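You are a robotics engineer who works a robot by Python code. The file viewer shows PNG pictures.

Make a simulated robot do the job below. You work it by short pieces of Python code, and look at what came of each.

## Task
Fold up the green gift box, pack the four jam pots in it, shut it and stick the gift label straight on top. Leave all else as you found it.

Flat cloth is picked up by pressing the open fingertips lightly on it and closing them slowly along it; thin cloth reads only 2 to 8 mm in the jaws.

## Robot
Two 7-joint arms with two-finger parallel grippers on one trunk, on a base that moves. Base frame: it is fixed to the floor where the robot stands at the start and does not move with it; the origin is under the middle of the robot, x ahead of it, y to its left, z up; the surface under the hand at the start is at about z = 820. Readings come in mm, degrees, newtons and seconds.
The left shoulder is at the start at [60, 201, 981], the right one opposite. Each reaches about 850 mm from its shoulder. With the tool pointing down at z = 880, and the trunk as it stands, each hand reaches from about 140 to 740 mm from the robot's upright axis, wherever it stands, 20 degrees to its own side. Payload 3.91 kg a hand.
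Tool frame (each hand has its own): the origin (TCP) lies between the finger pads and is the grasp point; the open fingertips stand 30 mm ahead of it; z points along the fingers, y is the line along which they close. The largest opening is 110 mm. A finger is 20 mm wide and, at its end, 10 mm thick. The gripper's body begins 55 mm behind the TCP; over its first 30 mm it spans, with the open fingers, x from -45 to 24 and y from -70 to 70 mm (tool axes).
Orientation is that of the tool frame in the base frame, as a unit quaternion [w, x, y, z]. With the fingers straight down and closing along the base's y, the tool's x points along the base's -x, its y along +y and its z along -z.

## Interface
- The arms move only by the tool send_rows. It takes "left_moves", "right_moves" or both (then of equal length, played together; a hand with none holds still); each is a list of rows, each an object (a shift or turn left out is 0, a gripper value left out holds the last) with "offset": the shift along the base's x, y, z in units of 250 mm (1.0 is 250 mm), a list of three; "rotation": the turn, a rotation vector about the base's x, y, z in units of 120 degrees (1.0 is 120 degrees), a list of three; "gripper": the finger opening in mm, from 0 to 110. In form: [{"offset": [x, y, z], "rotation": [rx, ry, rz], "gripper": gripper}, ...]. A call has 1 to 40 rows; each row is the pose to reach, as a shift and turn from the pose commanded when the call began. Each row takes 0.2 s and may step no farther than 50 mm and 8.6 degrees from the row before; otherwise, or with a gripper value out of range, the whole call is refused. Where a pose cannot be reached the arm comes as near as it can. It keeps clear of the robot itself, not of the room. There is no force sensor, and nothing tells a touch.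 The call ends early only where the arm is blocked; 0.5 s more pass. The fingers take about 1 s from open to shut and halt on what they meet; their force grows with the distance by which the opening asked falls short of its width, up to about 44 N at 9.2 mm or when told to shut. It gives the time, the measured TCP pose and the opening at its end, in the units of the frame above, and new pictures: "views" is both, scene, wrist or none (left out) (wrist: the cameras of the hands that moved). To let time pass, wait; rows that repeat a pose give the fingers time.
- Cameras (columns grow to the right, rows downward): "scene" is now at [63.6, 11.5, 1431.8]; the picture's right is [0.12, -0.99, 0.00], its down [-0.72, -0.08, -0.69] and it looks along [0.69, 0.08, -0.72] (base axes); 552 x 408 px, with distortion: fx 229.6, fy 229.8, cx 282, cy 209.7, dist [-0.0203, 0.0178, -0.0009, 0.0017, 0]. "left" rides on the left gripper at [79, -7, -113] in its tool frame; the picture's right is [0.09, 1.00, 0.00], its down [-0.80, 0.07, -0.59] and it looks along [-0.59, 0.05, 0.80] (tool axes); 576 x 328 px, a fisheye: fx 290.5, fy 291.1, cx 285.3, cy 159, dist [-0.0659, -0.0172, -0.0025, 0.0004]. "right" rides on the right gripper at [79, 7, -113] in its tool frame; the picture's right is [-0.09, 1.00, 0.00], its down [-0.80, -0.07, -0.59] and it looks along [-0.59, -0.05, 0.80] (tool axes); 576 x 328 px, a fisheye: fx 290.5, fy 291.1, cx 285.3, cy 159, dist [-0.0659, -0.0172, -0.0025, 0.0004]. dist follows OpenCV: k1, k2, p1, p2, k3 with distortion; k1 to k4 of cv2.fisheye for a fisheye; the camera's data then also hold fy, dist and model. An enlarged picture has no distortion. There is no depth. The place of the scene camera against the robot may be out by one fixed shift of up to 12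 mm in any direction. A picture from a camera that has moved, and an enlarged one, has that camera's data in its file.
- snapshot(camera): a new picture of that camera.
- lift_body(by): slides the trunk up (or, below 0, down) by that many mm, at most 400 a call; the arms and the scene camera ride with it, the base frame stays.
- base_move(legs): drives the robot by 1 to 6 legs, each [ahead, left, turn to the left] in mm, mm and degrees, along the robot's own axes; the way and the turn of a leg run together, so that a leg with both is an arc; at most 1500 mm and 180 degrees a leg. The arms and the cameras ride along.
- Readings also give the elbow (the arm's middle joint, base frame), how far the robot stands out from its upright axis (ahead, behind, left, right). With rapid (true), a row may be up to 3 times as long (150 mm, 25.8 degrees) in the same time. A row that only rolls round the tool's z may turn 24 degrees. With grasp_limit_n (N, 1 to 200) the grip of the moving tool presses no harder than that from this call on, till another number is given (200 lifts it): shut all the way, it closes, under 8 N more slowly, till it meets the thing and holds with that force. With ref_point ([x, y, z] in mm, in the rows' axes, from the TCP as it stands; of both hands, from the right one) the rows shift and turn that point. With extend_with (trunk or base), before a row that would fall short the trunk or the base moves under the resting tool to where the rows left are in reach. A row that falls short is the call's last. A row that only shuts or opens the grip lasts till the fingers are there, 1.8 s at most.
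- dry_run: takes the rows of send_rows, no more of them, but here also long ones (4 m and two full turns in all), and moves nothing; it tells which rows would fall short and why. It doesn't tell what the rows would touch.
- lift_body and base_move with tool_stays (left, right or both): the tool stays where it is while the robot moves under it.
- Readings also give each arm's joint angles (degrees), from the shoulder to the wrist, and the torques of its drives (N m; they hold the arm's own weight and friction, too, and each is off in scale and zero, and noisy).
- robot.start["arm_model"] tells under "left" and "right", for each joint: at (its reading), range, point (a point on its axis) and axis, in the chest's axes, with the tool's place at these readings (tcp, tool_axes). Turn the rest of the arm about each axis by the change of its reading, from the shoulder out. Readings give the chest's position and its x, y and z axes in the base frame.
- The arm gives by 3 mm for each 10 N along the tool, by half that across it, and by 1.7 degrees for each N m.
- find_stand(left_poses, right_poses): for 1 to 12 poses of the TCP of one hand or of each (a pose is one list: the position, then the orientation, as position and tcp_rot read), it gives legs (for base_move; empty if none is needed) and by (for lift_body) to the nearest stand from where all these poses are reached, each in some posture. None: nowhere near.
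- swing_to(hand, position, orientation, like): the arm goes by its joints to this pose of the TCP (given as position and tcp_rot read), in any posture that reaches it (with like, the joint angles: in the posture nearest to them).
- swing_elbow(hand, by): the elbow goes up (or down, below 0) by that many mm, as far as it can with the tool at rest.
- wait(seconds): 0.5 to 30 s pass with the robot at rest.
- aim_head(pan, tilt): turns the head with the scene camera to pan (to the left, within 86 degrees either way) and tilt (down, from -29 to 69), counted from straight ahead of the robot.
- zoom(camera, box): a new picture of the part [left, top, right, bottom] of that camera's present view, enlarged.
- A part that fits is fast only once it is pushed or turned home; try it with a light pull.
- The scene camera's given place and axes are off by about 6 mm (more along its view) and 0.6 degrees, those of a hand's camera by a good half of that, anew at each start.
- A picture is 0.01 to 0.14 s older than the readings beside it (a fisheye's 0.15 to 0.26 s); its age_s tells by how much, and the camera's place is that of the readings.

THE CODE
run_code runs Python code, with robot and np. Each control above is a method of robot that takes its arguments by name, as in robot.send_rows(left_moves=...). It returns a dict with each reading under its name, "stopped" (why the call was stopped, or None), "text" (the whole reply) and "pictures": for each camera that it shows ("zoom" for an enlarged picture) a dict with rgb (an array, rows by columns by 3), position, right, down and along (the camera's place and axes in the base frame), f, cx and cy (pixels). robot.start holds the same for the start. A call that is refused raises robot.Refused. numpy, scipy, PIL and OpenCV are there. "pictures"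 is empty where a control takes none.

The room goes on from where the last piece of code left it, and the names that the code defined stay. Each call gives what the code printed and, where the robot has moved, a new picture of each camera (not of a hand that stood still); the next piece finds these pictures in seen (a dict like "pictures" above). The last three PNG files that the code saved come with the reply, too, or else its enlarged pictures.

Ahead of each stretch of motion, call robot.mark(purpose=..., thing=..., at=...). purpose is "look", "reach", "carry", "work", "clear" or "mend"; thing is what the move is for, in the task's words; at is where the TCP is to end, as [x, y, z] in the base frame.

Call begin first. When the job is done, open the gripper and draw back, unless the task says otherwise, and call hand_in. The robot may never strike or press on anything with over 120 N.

Request:
begin()

```text
The code runs in /workdir/runs/start0.
time_s: 0.0
left_position: [235.5, 424.3, 1124.2]
left_tcp_rot: [0.0, 0.0, 1.0, 0.0]
left_opening: 109.7
left_joint angles: [35.7, -18.3, 5.5, 92.9, -15.5, 94.7, -33.1]
left_joint torques: [-0.71, -4.42, 1.32, -6.35, -0.06, -0.03, -0.02]
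left_elbow: [-28.2, 251.3, 1303.0]
right_position: [434.8, -95.8, 1029.1]
right_tcp_rot: [-0.001, 0.0, 1.0, 0.0]
right_opening: 110.2
right_joint angles: [-36.5, 22.2, -13.6, 89.2, -13.5, 77.7, 27.3]
right_joint torques: [-3.82, -8.97, 1.82, -6.07, 0.04, -0.05, -0.06]
right_elbow: [163.1, -236.9, 1299.8]
trunk travel left (down, up): [-425.0, 165.0]
robot x, y, heading: [1.7, 1.9, 0.1]
stands out: [485.0, 287.0, 494.0, 304.0]
chest position: [0.9, 0.5, 981.2]
chest axes: [[1.0, 0.0, -0.001], [0.0, 1.0, -0.0005], [0.001, 0.0005, 1.0]]
head pan, tilt: [6.7, 46.1]
at 0 s; pictures: scene, right, left
```

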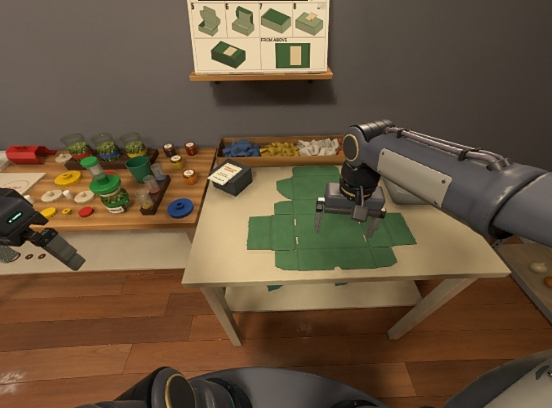

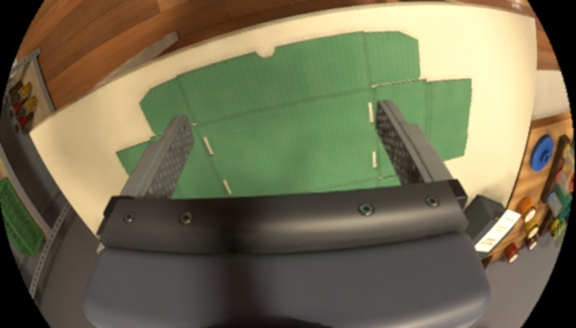

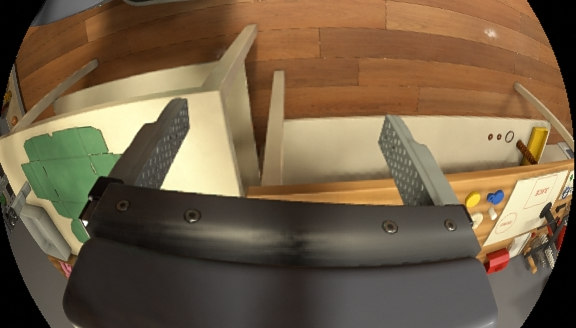

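```python
print(robot.start.keys())
print(robot.start['arm_model'])
for k,v in robot.start['pictures'].items():
    print(k,{a:b for a,b in v.items() if a!='rgb'})
from PIL import Image
def save(p,name,scale=1):
    im=Image.fromarray(p['rgb'])
    if scale!=1: im=im.resize((int(im.width*scale),int(im.height*scale)),Image.LANCZOS)
    im.save(name)
r=robot.zoom(camera='scene',box=[180,0,340,100]); save(r['pictures']['zoom'],'a.png')
print({a:b for a,b in r['pictures']['zoom'].items() if a!='rgb'}, r['pictures']['zoom']['rgb'].shape)
r=robot.zoom(camera='scene',box=[230,150,430,290]); save(r['pictures']['zoom'],'b.png')
r=robot.zoom(camera='scene',box=[140,120,280,230]); save(r['pictures']['zoom'],'c.png')
```

```text
dict_keys(['stopped', 'text', 'time_s', 'left_position', 'left_tcp_rot', 'left_opening', 'left_joint angles', 'left_joint torques', 'left_elbow', 'right_position', 'right_tcp_rot', 'right_opening', 'right_joint angles', 'right_joint torques', 'right_elbow', 'trunk travel left (down, up)', 'robot x, y, heading', 'stands out', 'chest position', 'chest axes', 'head pan, tilt', 'pictures', 'arm_model'])
{'left': {'at': [35.7, -18.3, 5.46, 92.86, -15.54, 94.69, -33.11], 'range': [[-129.0, 129.0], [-84.0, 118.0], [-147.0, 147.0], [2.0, 152.0], [-164.0, 164.0], [-115.0, 115.0], [-172.0, 172.0]], 'point': [[59.2, 145.8, -150.8], [59.0, 200.9, 0.4], [33.1, 216.4, 97.2], [-27.5, 252.6, 323.0], [55.8, 306.9, 331.4], [232.9, 422.3, 349.4], [233.1, 422.4, 279.4]], 'axis': [[-0.0009, 0.3424, 0.9396], [-0.5832, 0.763, -0.2786], [0.256, -0.1529, -0.9545], [-0.5072, 0.8194, -0.2673], [-0.8347, -0.5442, -0.0844], [-0.5461, 0.8377, -0.0003], [-0.0024, -0.0012, 1.0]], 'slides': [False, False, False, False, False, False, False], 'tcp': [233.4, 422.6, 144.4], 'tool_axes': [[-1.0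, 0.0002, -0.0024], [0.0002, 1.0, 0.0012], [0.0024, 0.0012, -1.0]]}, 'right': {'at': [-36.45, 22.24, -13.64, 89.19, -13.53, 77.66, 27.32], 'range': [[-129.0, 129.0], [-84.0, 118.0], [-147.0, 147.0], [2.0, 152.0], [-164.0, 164.0], [-115.0, 115.0], [-172.0, 172.0]], 'point': [[59.2, -146.7, -151.0], [59.0, -201.9, 0.2], [89.8, -212.8, 96.2], [161.6, -238.0, 320.2], [248.3, -193.2, 299.0], [432.4, -98.1, 253.9], [432.5, -98.0, 183.9]], 'axis': [[0.0009, 0.3434, -0.9392], [-0.5944, 0.7554, 0.2756], [0.3034, -0.1067, 0.9469], [-0.402, 0.8866, 0.2287], [0.8681, 0.4485, -0.2127], [-0.4589, 0.8885, 0.0002], [0.0009, 0.0007, -1.0]], 'slides': [False, False, False, False, False, False, False], 'tcp': [432.6, -97.9, 48.9], 'tool_axes': [[-1.0, 0.0001, -0.0009], [0.0001, 1.0, 0.0007], [0.0009, 0.0007, -1.0]]}}
scene {'position': array([  63.6,   11.5, 1431.8]), 'right': array([ 1.159e-01, -9.933e-01,  4.000e-04]), 'down': array([-0.7169, -0.0839, -0.6921]), 'along': array([ 0.6875,  0.0799, -0.7218]), 'f': 229.6, 'cx': 282.0, 'cy': 209.7, 'fy': 229.8, 'dist': array([-0.0203,  0.0178, -0.0009,  0.0017,  0.    ]), 'model': 'radial', 'age_s': 0.032}
right {'position': array([ 356.4,  -90. , 1142.7]), 'right': array([ 8.670e-02,  9.962e-01, -7.000e-04]), 'down': array([ 0.8023, -0.0695,  0.5928]), 'along': array([ 0.5906, -0.052 , -0.8053]), 'f': 290.5, 'cx': 285.3, 'cy': 159.0, 'fy': 291.1, 'dist': array([-0.0659, -0.0172, -0.0025,  0.0004]), 'model': 'fisheye', 'age_s': 0.252}
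left {'position': array([ 157.6,  416.9, 1237.1]), 'right': array([-8.500e-02,  9.963e-01, -1.000e-04]), 'down': array([0.8012, 0.0684, 0.5944]), 'along': array([ 0.5922,  0.0506, -0.8041]), 'f': 290.5, 'cx': 285.3, 'cy': 159.0, 'fy': 291.1, 'dist': array([-0.0659, -0.0172, -0.0025,  0.0004]), 'model': 'fisheye', 'age_s': 0.178}
{'position': array([  63.6,   11.5, 1431.8]), 'right': array([ 1.159e-01, -9.933e-01,  4.000e-04]), 'down': array([-0.7169, -0.0839, -0.6921]), 'along': array([ 0.6875,  0.0799, -0.7218]), 'f': 787.6, 'cx': 352.8, 'cy': 719.7, 'age_s': 0.032} (411, 552, 3)
at 0 s; pictures: a.png, b.png, c.png
```

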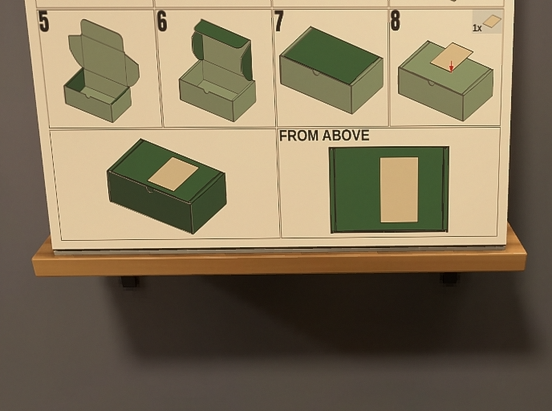

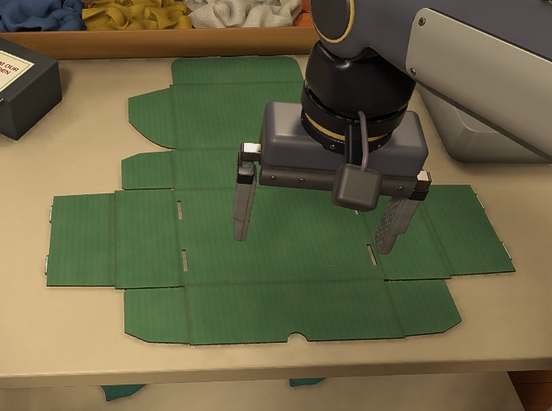

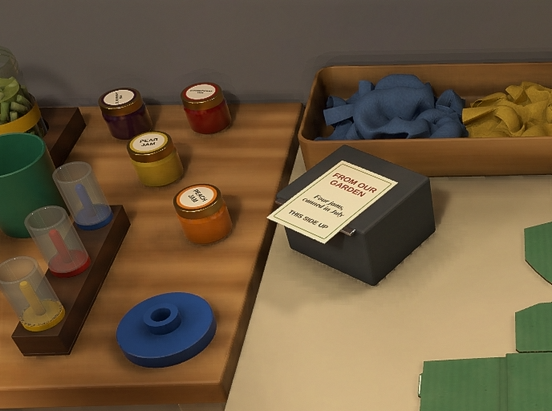

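```python
robot.mark(purpose='look',thing='folding instructions',at=[434.8,-95.8,1029.1])
r=robot.aim_head(pan=8,tilt=12)
print(r['text'])
save(r['pictures']['scene'],'a.png')
```

```text
time_s: 1.4
left_position: [235.6, 424.8, 1124.5]
left_tcp_rot: [0.0, 0.0, 1.0, 0.0]
left_opening: 109.7
left_joint angles: [35.7, -18.2, 5.4, 92.7, -15.6, 94.8, -33.2]
left_joint torques: [-0.6, -4.5, 1.37, -6.33, -0.08, -0.02, -0.01]
left_elbow: [-24.9, 254.7, 1304.6]
right_position: [434.8, -96.0, 1028.9]
right_tcp_rot: [-0.001, 0.0, 1.0, -0.001]
right_opening: 110.2
right_joint angles: [-36.4, 22.3, -13.7, 89.2, -13.5, 77.7, 27.3]
right_joint torques: [-3.44, -9.1, 1.41, -6.03, 0.03, -0.07, -0.09]
right_elbow: [163.1, -236.9, 1299.8]
trunk travel left (down, up): [-425.0, 165.0]
robot x, y, heading: [1.7, 1.9, 0.1]
stands out: [485.0, 287.0, 494.0, 304.0]
chest position: [0.9, 0.5, 981.2]
chest axes: [[1.0, 0.0, -0.001], [0.0, 1.0, -0.0005], [0.001, 0.0005, 1.0]]
head pan, tilt: [8.0, 12.0]
at 1 s; pictures: scene, a.png
```

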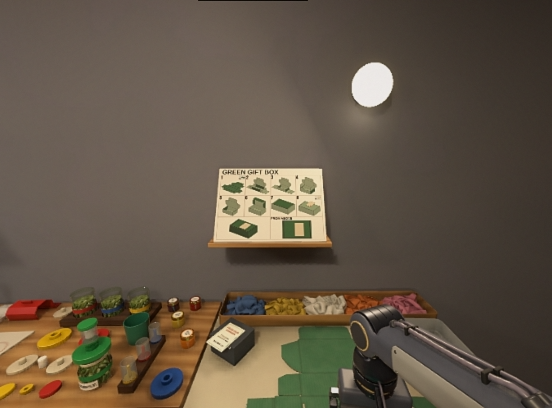

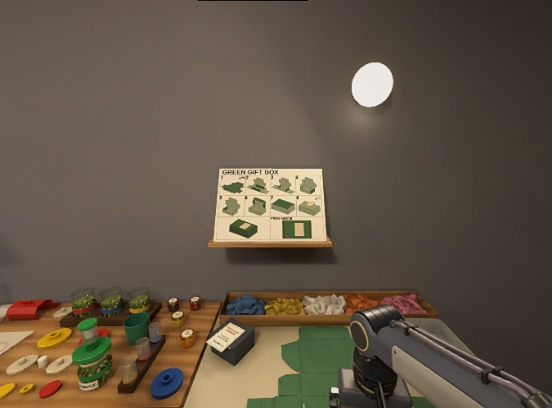

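```python
r=robot.zoom(camera='scene',box=[212,162,332,246]); save(r['pictures']['zoom'],'a.png',2)
r=robot.zoom(camera='scene',box=[215,165,275,210]); save(r['pictures']['zoom'],'b.png',2)
r=robot.zoom(camera='scene',box=[266,165,326,210]); save(r['pictures']['zoom'],'c.png',2)
```

```text
at 1 s; pictures: a.png, b.png, c.png
```

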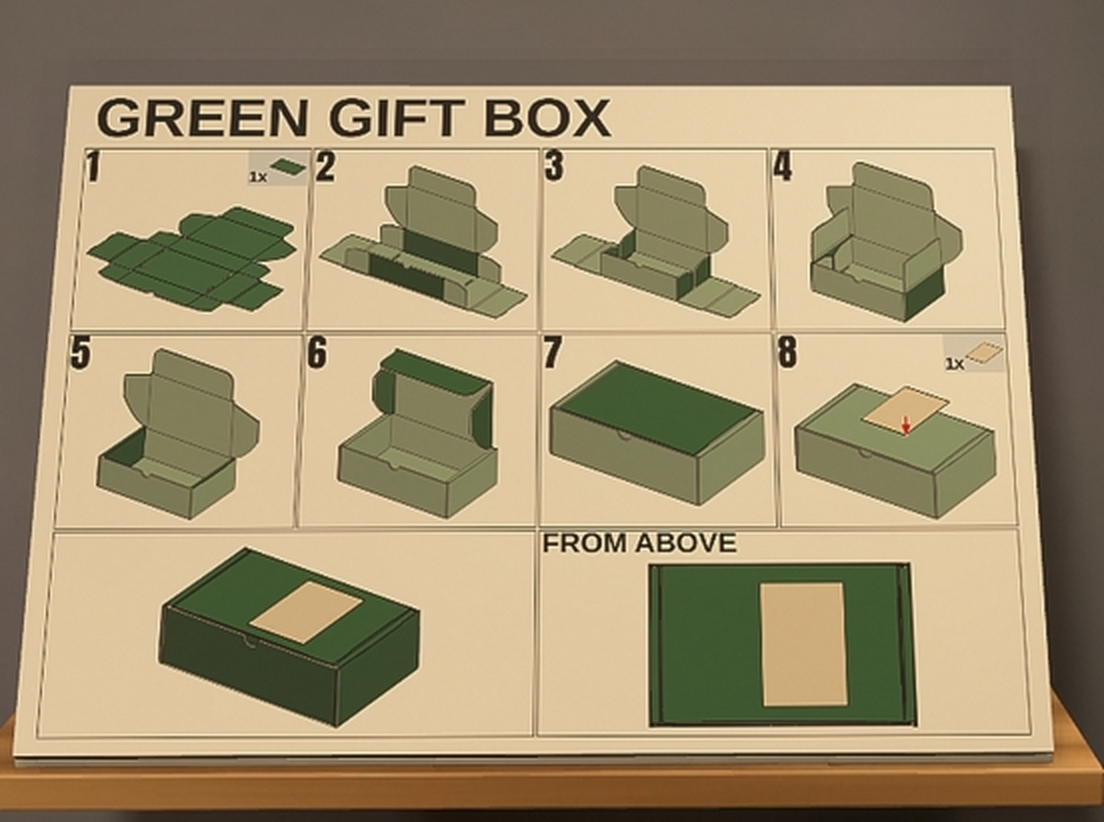

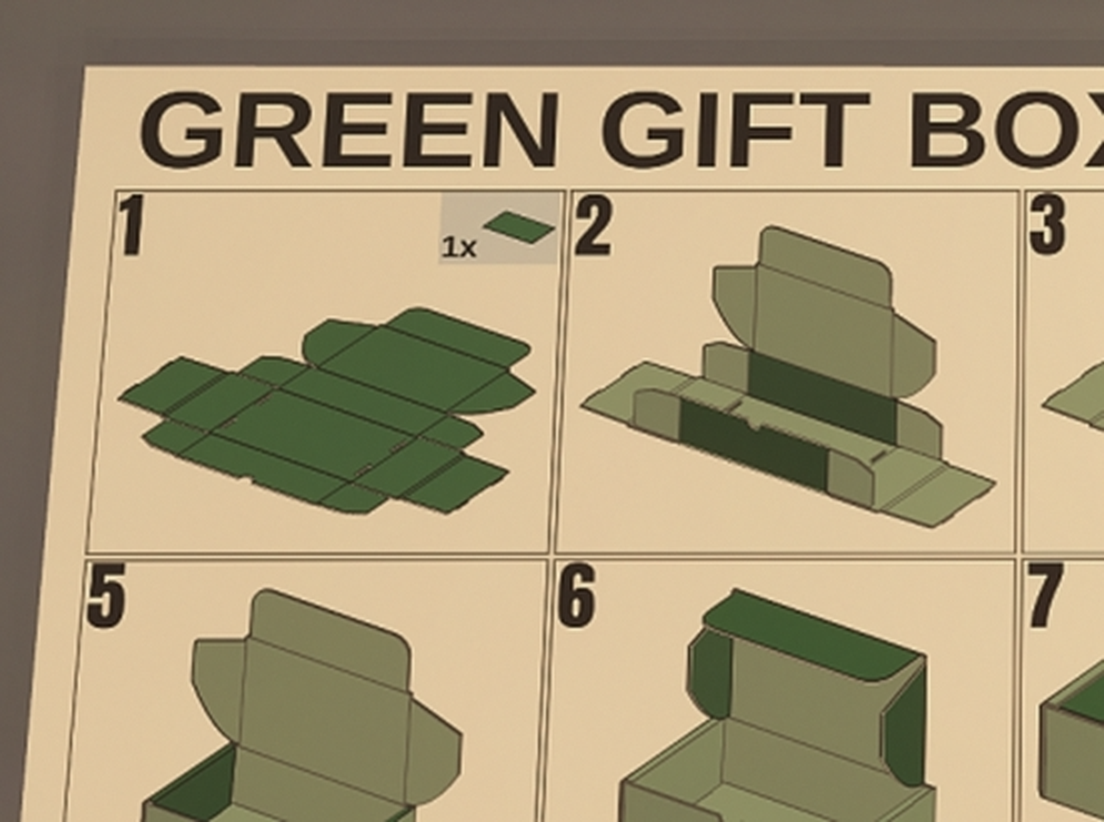

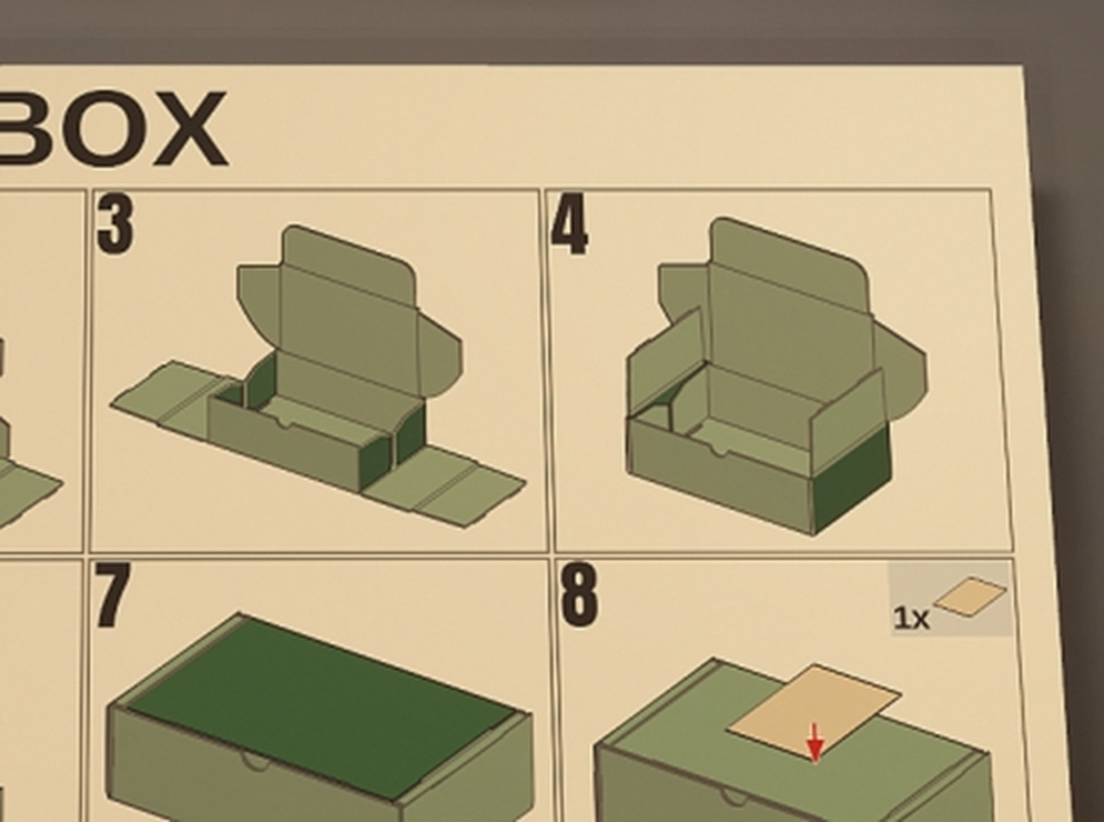

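```python
r=robot.zoom(camera='scene',box=[215,192,275,242]); save(r['pictures']['zoom'],'a.png',2)
r=robot.zoom(camera='scene',box=[266,195,331,245]); save(r['pictures']['zoom'],'b.png',2)
Zsheet=r['pictures']['zoom']
robot.mark(purpose='look',thing='green gift box',at=[434.8,-95.8,1029.1])
r=robot.aim_head(pan=0,tilt=48)
save(r['pictures']['scene'],'c.png',2)
print({a:b for a,b in r['pictures']['scene'].items() if a!='rgb'})
```

```text
{'position': array([6.2200e+01, 8.0000e-01, 1.4289e+03]), 'right': array([ 5.e-04, -1.e+00,  5.e-04]), 'down': array([-0.7437, -0.0008, -0.6685]), 'along': array([ 0.6685,  0.    , -0.7437]), 'f': 229.6, 'cx': 282.0, 'cy': 209.7, 'fy': 229.8, 'dist': array([-0.0203,  0.0178, -0.0009,  0.0017,  0.    ]), 'model': 'radial', 'age_s': 0.041}
at 3 s; pictures: scene, a.png, b.png, c.png
```

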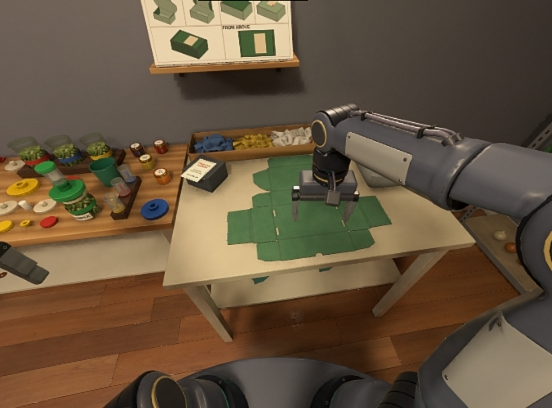

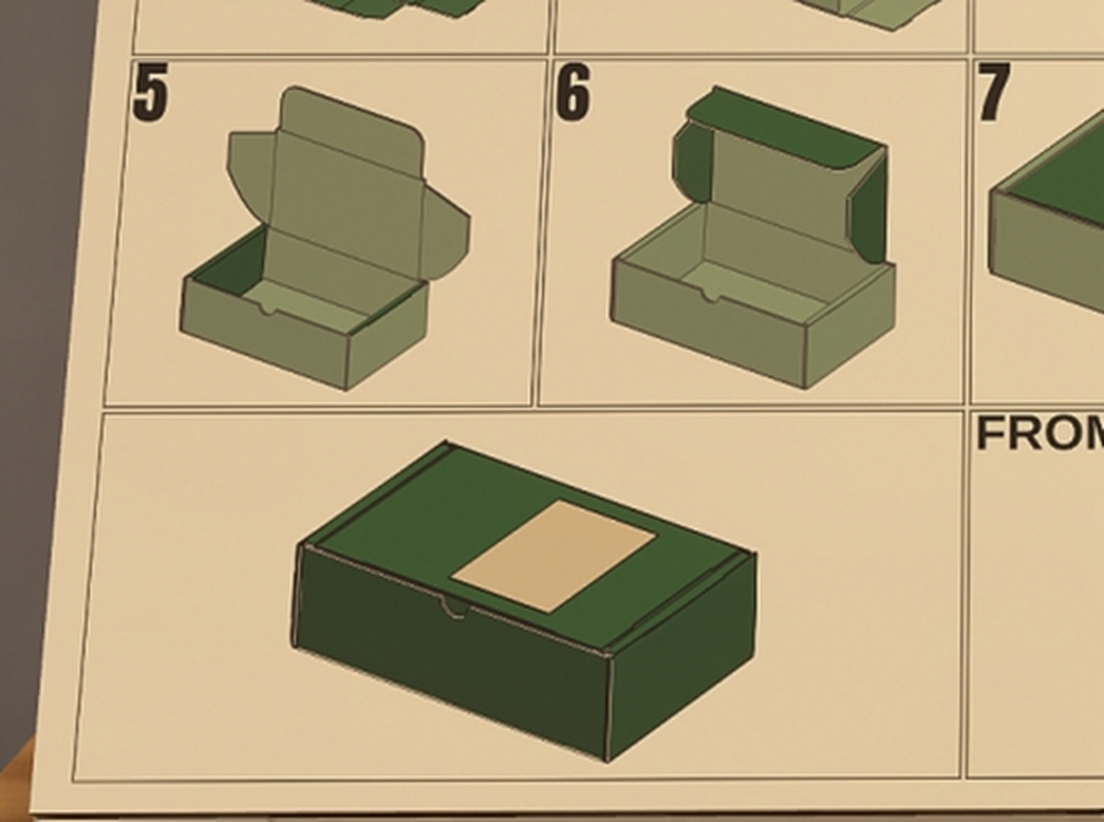

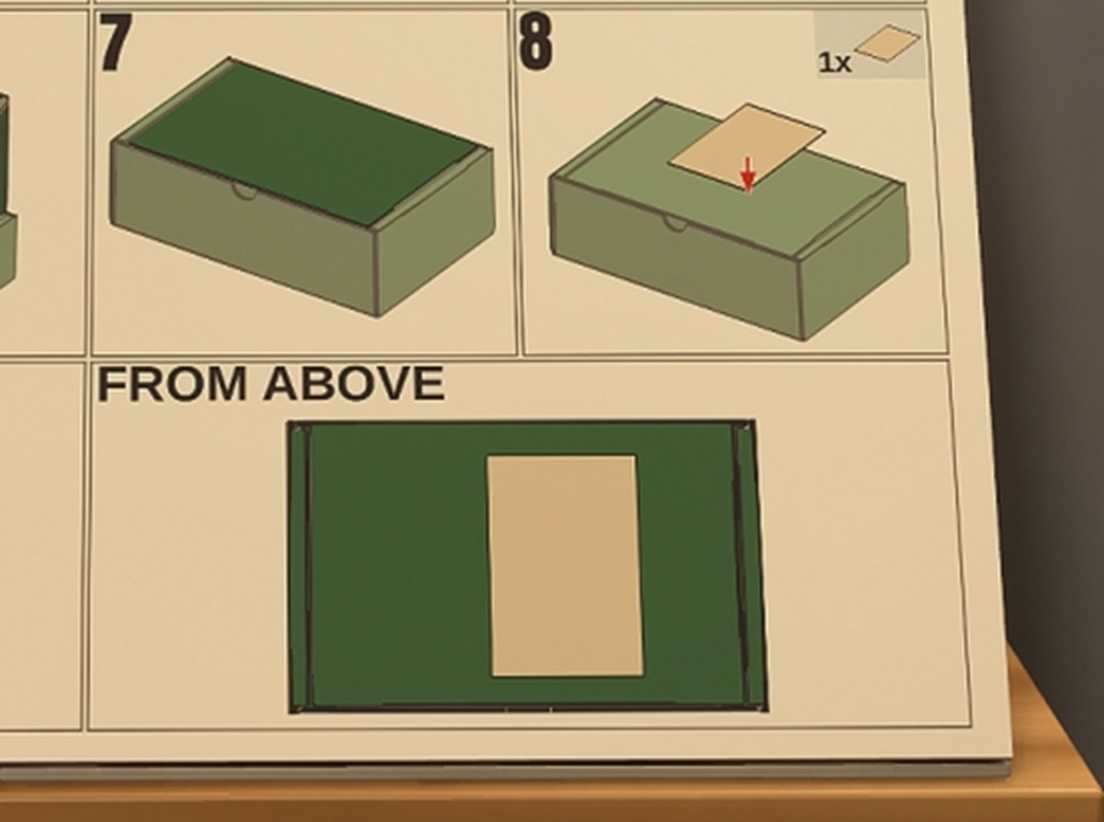

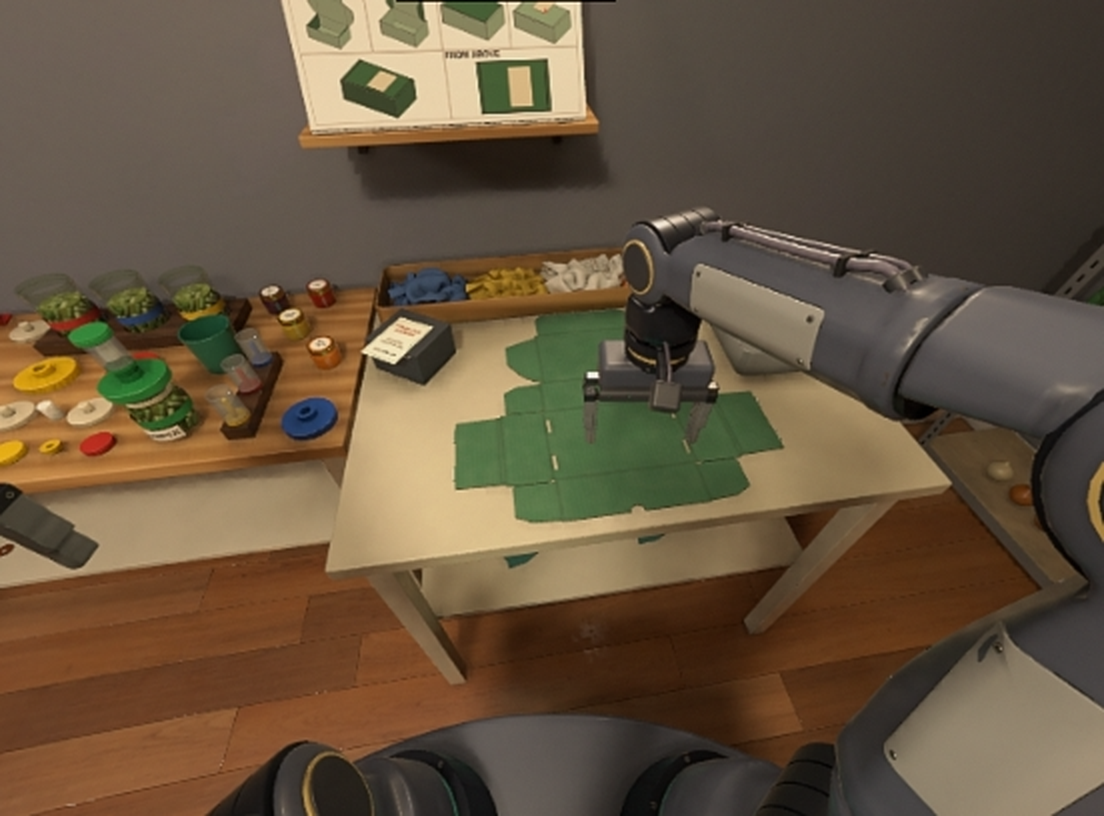

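```python
import cv2
from PIL import ImageDraw
from scipy.spatial.transform import Rotation as Rot, Slerp
def proj(p,P):
    P=np.asarray(P,float); d=P-np.array(p['position'])
    x=d@np.array(p['right']); y=d@np.array(p['down']); z=d@np.array(p['along'])
    f=p['f']; fy=p.get('fy',f); m=p.get('model')
    if m=='fisheye':
        r=np.hypot(x,y); th=np.arctan2(r,z); k=p['dist']
        td=th*(1+k[0]*th**2+k[1]*th**4+k[2]*th**6+k[3]*th**8)
        s=td/np.maximum(r,1e-9); a=x*s; b=y*s
        bad=th>1.3
        a=np.where(bad,99,a)
    else:
        zz=np.where(z>1e-6,z,1e-6)
        a=x/zz;b=y/zz
        if m=='radial':
            k1,k2,p1,p2,k3=p['dist']; r2=a*a+b*b; c=1+k1*r2+k2*r2**2+k3*r2**3
            a,b=a*c+2*p1*a*b+p2*(r2+2*a*a), b*c+p1*(r2+2*b*b)+2*p2*a*b
    return np.stack([f*a+p['cx'],fy*b+p['cy']],-1)
def ray(p,u,v):
    f=p['f']; fy=p.get('fy',f); m=p.get('model')
    K=np.array([[f,0,p['cx']],[0,fy,p['cy']],[0,0,1.]])
    pt=np.array([[[u,v]]],float)
    if m=='fisheye': a,b=cv2.fisheye.undistortPoints(pt,K,np.array(p['dist'],float))[0,0]
    elif m=='radial': a,b=cv2.undistortPoints(pt,K,np.array(p['dist'],float))[0,0]
    else: a,b=(u-p['cx'])/f,(v-p['cy'])/fy
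    d=a*np.array(p['right'])+b*np.array(p['down'])+np.array(p['along'])
    return d/np.linalg.norm(d)
def onz(p,u,v,z):
    d=ray(p,u,v); o=np.array(p['position']); return o+d*(z-o[2])/d[2]
def onplane(p,u,v,P0,n):
    d=ray(p,u,v); o=np.array(p['position']); return o+d*((np.array(P0)-o)@n)/(d@n)
def tri(obs):
    A=np.zeros((3,3));b=np.zeros(3)
    for p,u,v in obs:
        d=ray(p,u,v);M=np.eye(3)-np.outer(d,d);A+=M;b+=M@np.array(p['position'])
    X=np.linalg.solve(A,b)
    res=[np.linalg.norm(np.cross(X-np.array(p['position']),ray(p,u,v))) for p,u,v in obs]
    return X,np.round(res,1)
def ortho(p,z,xr,yr,s=1.5,grid=50,name=None):
    xs=xr[1]-np.arange(int((xr[1]-xr[0])*s))/s; ys=yr[1]-np.arange(int((yr[1]-yr[0])*s))/s
    X,Y=np.meshgrid(xs,ys,indexing='ij'); P=np.stack([X,Y,np.full_like(X,z)],-1)
    uv=proj(p,P).astype(np.float32)
    im=cv2.remap(p['rgb'],uv[...,0],uv[...,1],cv2.INTER_CUBIC)
    I=Image.fromarray(im); d=ImageDraw.Draw(I)
    if grid:
        for x in range(int(np.ceil(xr[0]/grid))*grid,int(xr[1]),grid):
            d.text((0,(xr[1]-x)*s-5),str(x),fill=(255,0,0))
            for y in range(int(np.ceil(yr[0]/grid))*grid,int(yr[1]),grid):
                u,v=(yr[1]-y)*s,(xr[1]-x)*s
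                d.line([u-3,v,u+3,v],fill=(255,0,0)); d.line([u,v-3,u,v+3],fill=(255,0,0))
        for y in range(int(np.ceil(yr[0]/grid))*grid,int(yr[1]),grid):
            d.text(((yr[1]-y)*s-8,0),str(y),fill=(255,0,0))
    if name: I.save(name)
    return I
def zoom(cam,box):
    return robot.zoom(camera=cam,box=[float(b) for b in box])['pictures']['zoom']
Zs=zoom('scene',[215,145,400,275])
ortho(Zs,820,(380,900),(-400,200),1.8,name='a.png')
Zr=robot.snapshot(camera='right')['pictures']['right']
ortho(Zr,820,(380,900),(-400,200),1.8,name='b.png')
Zl=zoom('left',[0,100,160,260])
ortho(Zl,820,(380,900),(-400,200),1.8,name='c.png')
```

```text
at 3 s; pictures: a.png, b.png, c.png
```

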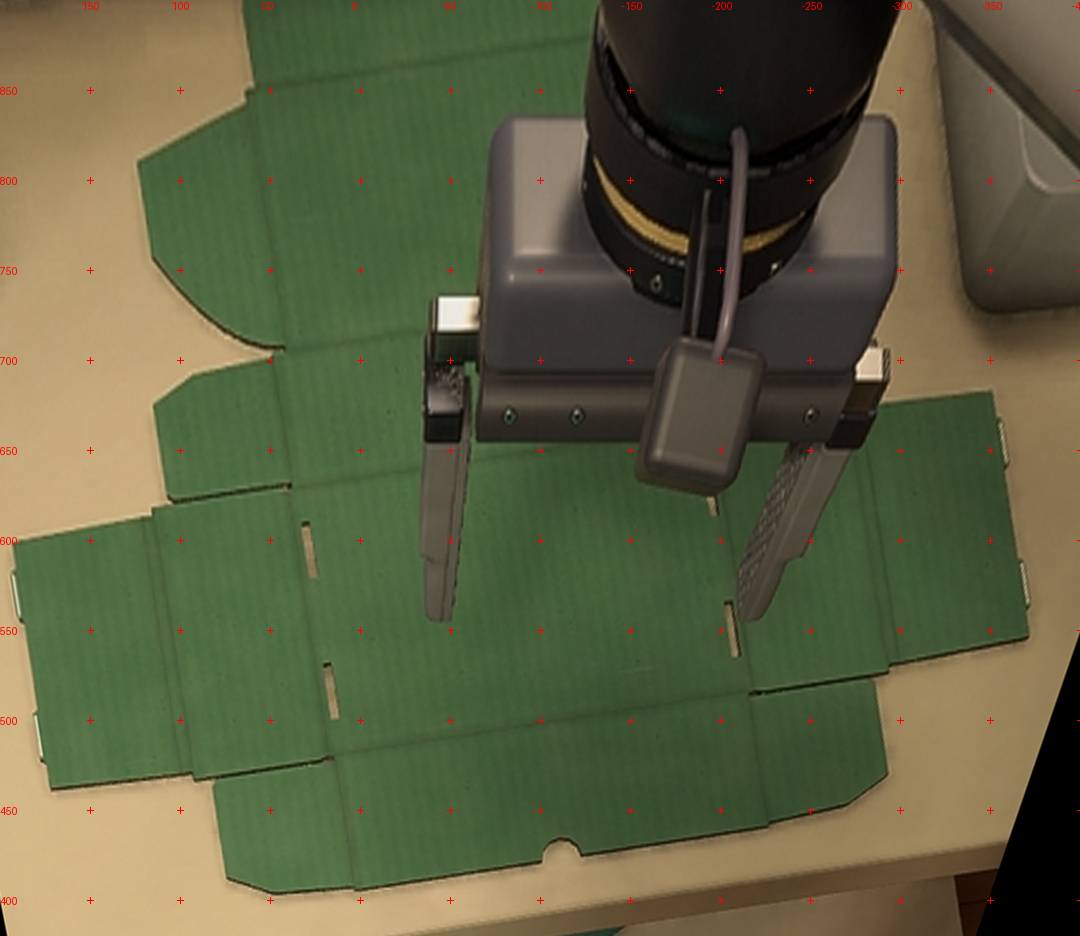

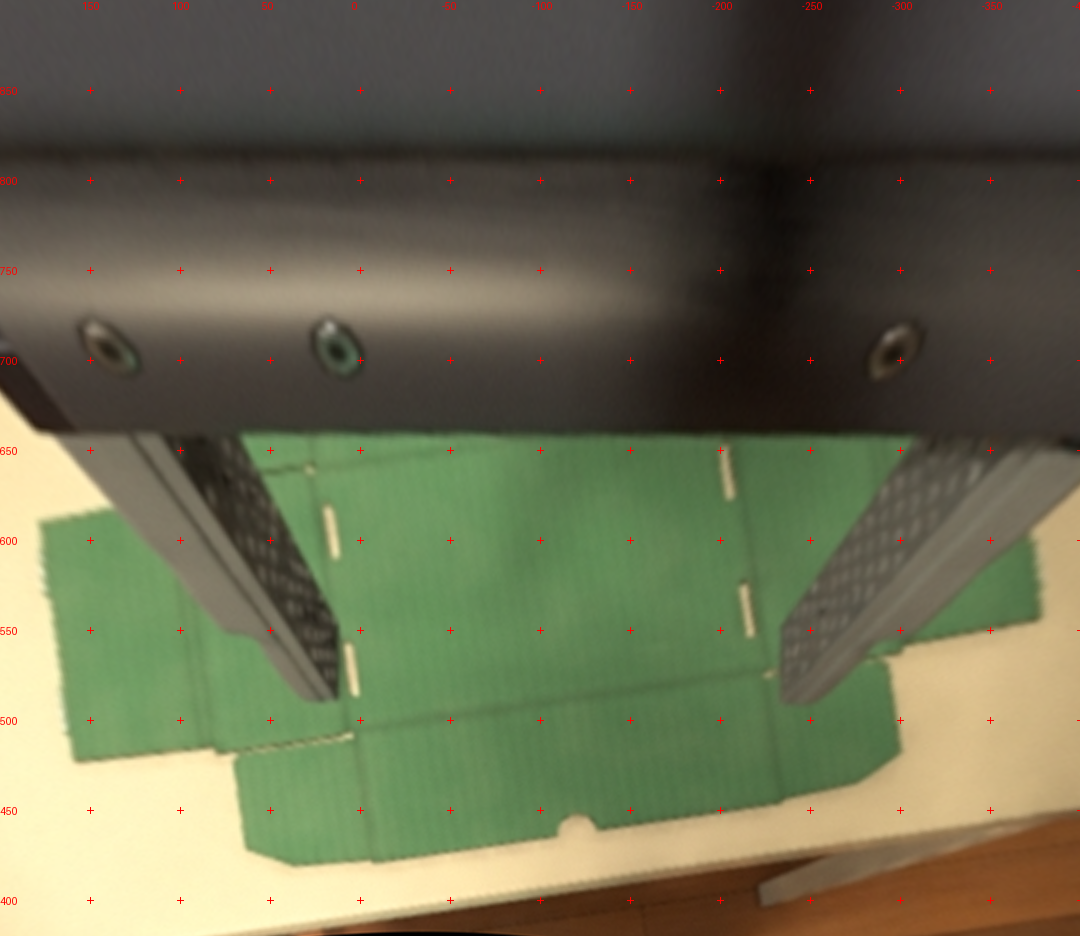

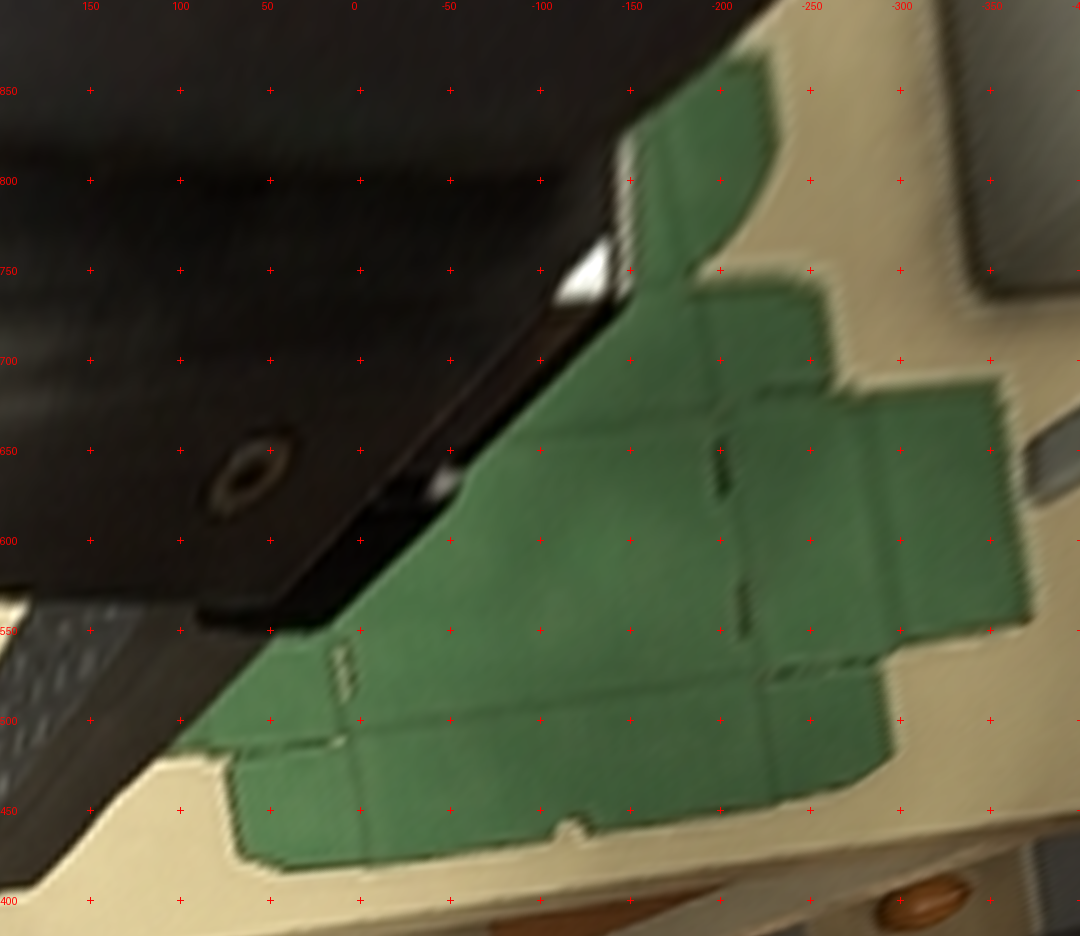

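```python
z1=zoom('scene',[222,205,292,268]); save(z1,'a.png',2)
z2=zoom('scene',[285,165,365,230]); save(z2,'b.png',2)
z3=zoom('scene',[174,148,234,198]); save(z3,'c.png',2)
```

```text
at 3 s; pictures: a.png, b.png, c.png
```

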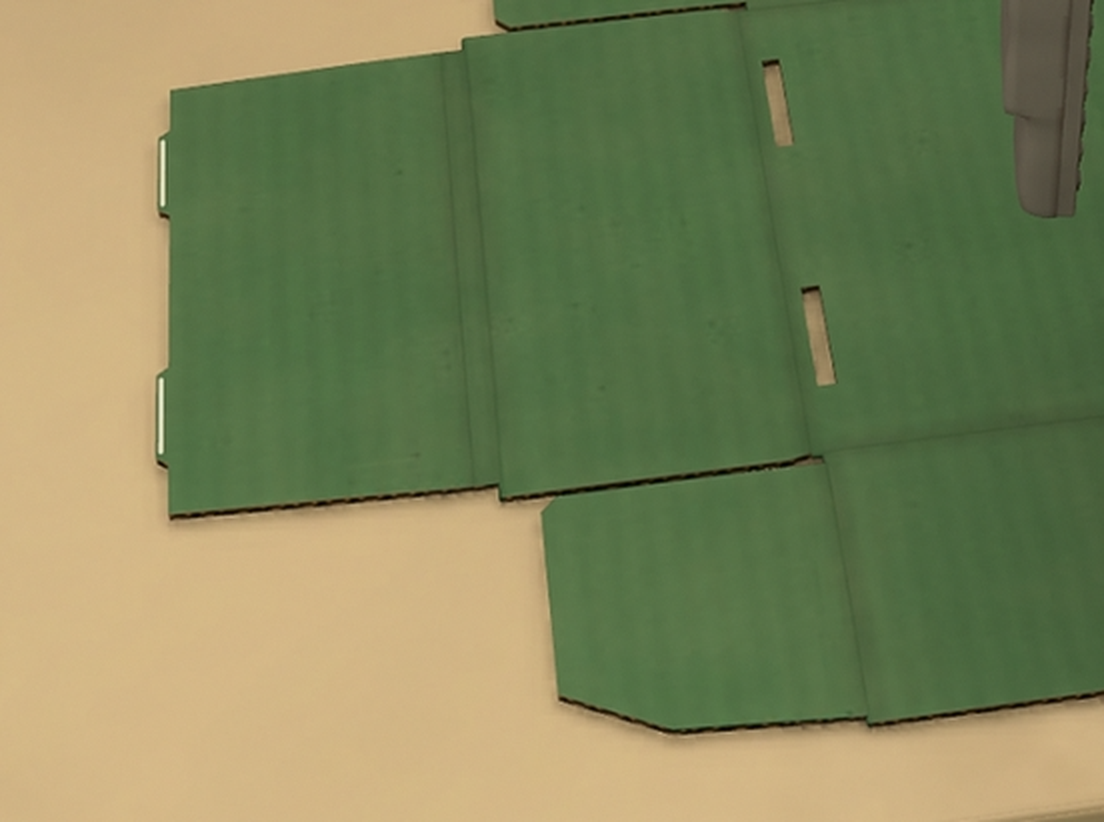

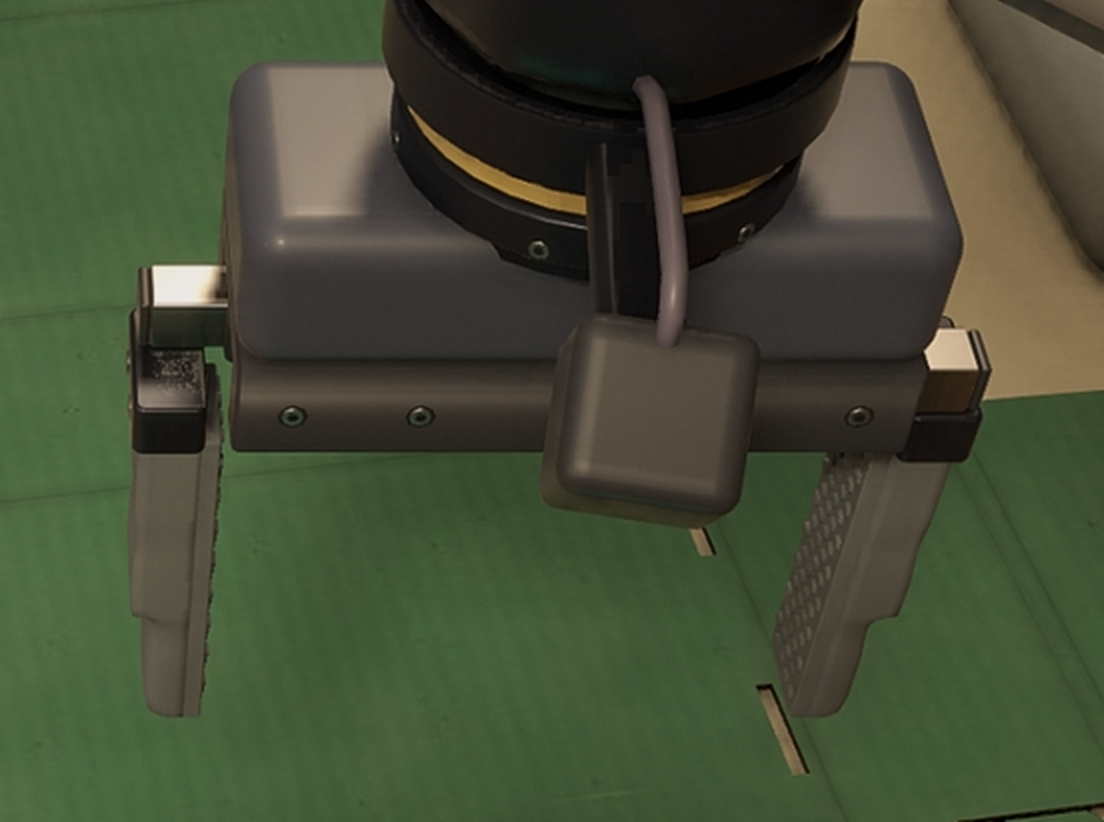

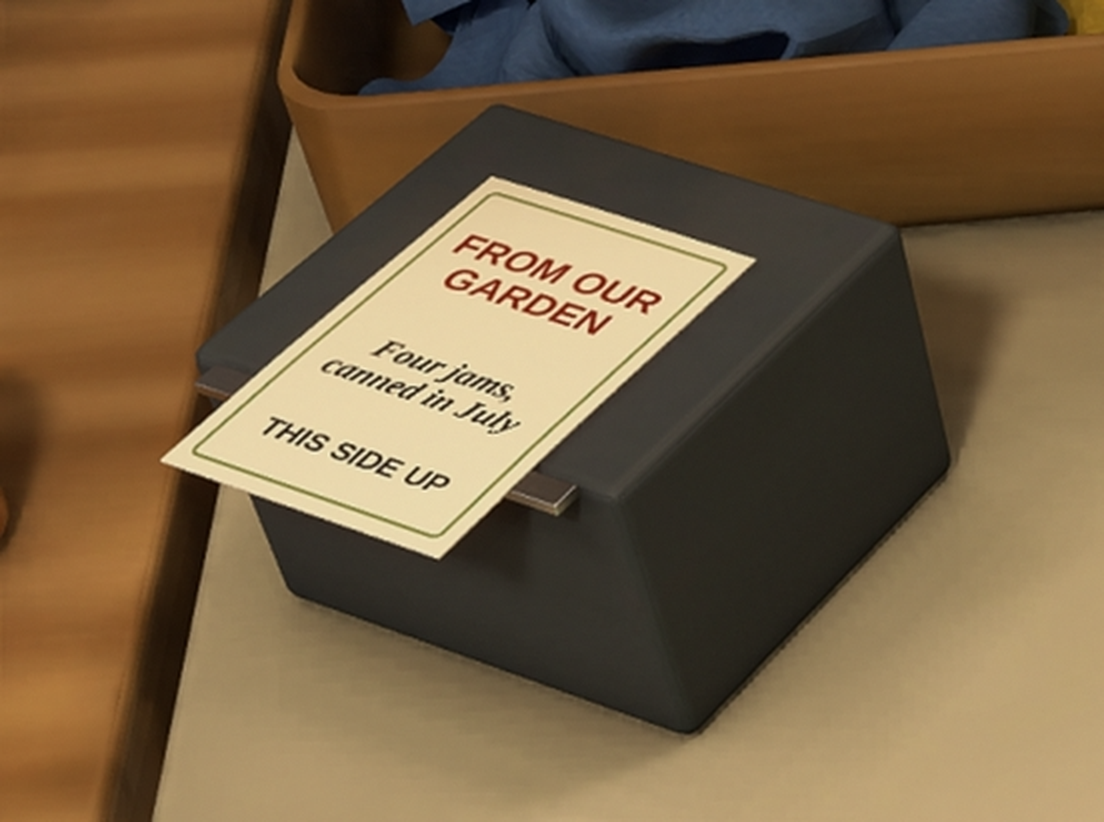

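```python
z4=zoom('scene',[0,230,70,290]); save(z4,'a.png',2)
z5=zoom('left',[90,80,250,220]); save(z5,'b.png',2)
z6=zoom('scene',[120,132,185,190]); save(z6,'c.png',2)
L0=robot.start['pictures']['left']
for uv in [(80,29),(110,26),(150,16),(190,2)]:
    print([np.round(onz(L0,*uv,z)) for z in (50,200,350)])
```

```text
[array([ 305., -616.,   50.]), array([ 286., -485.,  200.]), array([ 268., -355.,  350.])]
[array([ 327., -398.,   50.]), array([ 306., -295.,  200.]), array([ 284., -192.,  350.])]
[array([ 309., -164.,   50.]), array([290., -91., 200.]), array([271., -17., 350.])]
[array([261.,  29.,  50.]), array([248.,  78., 200.]), array([235., 127., 350.])]
at 3 s; pictures: a.png, b.png, c.png
```

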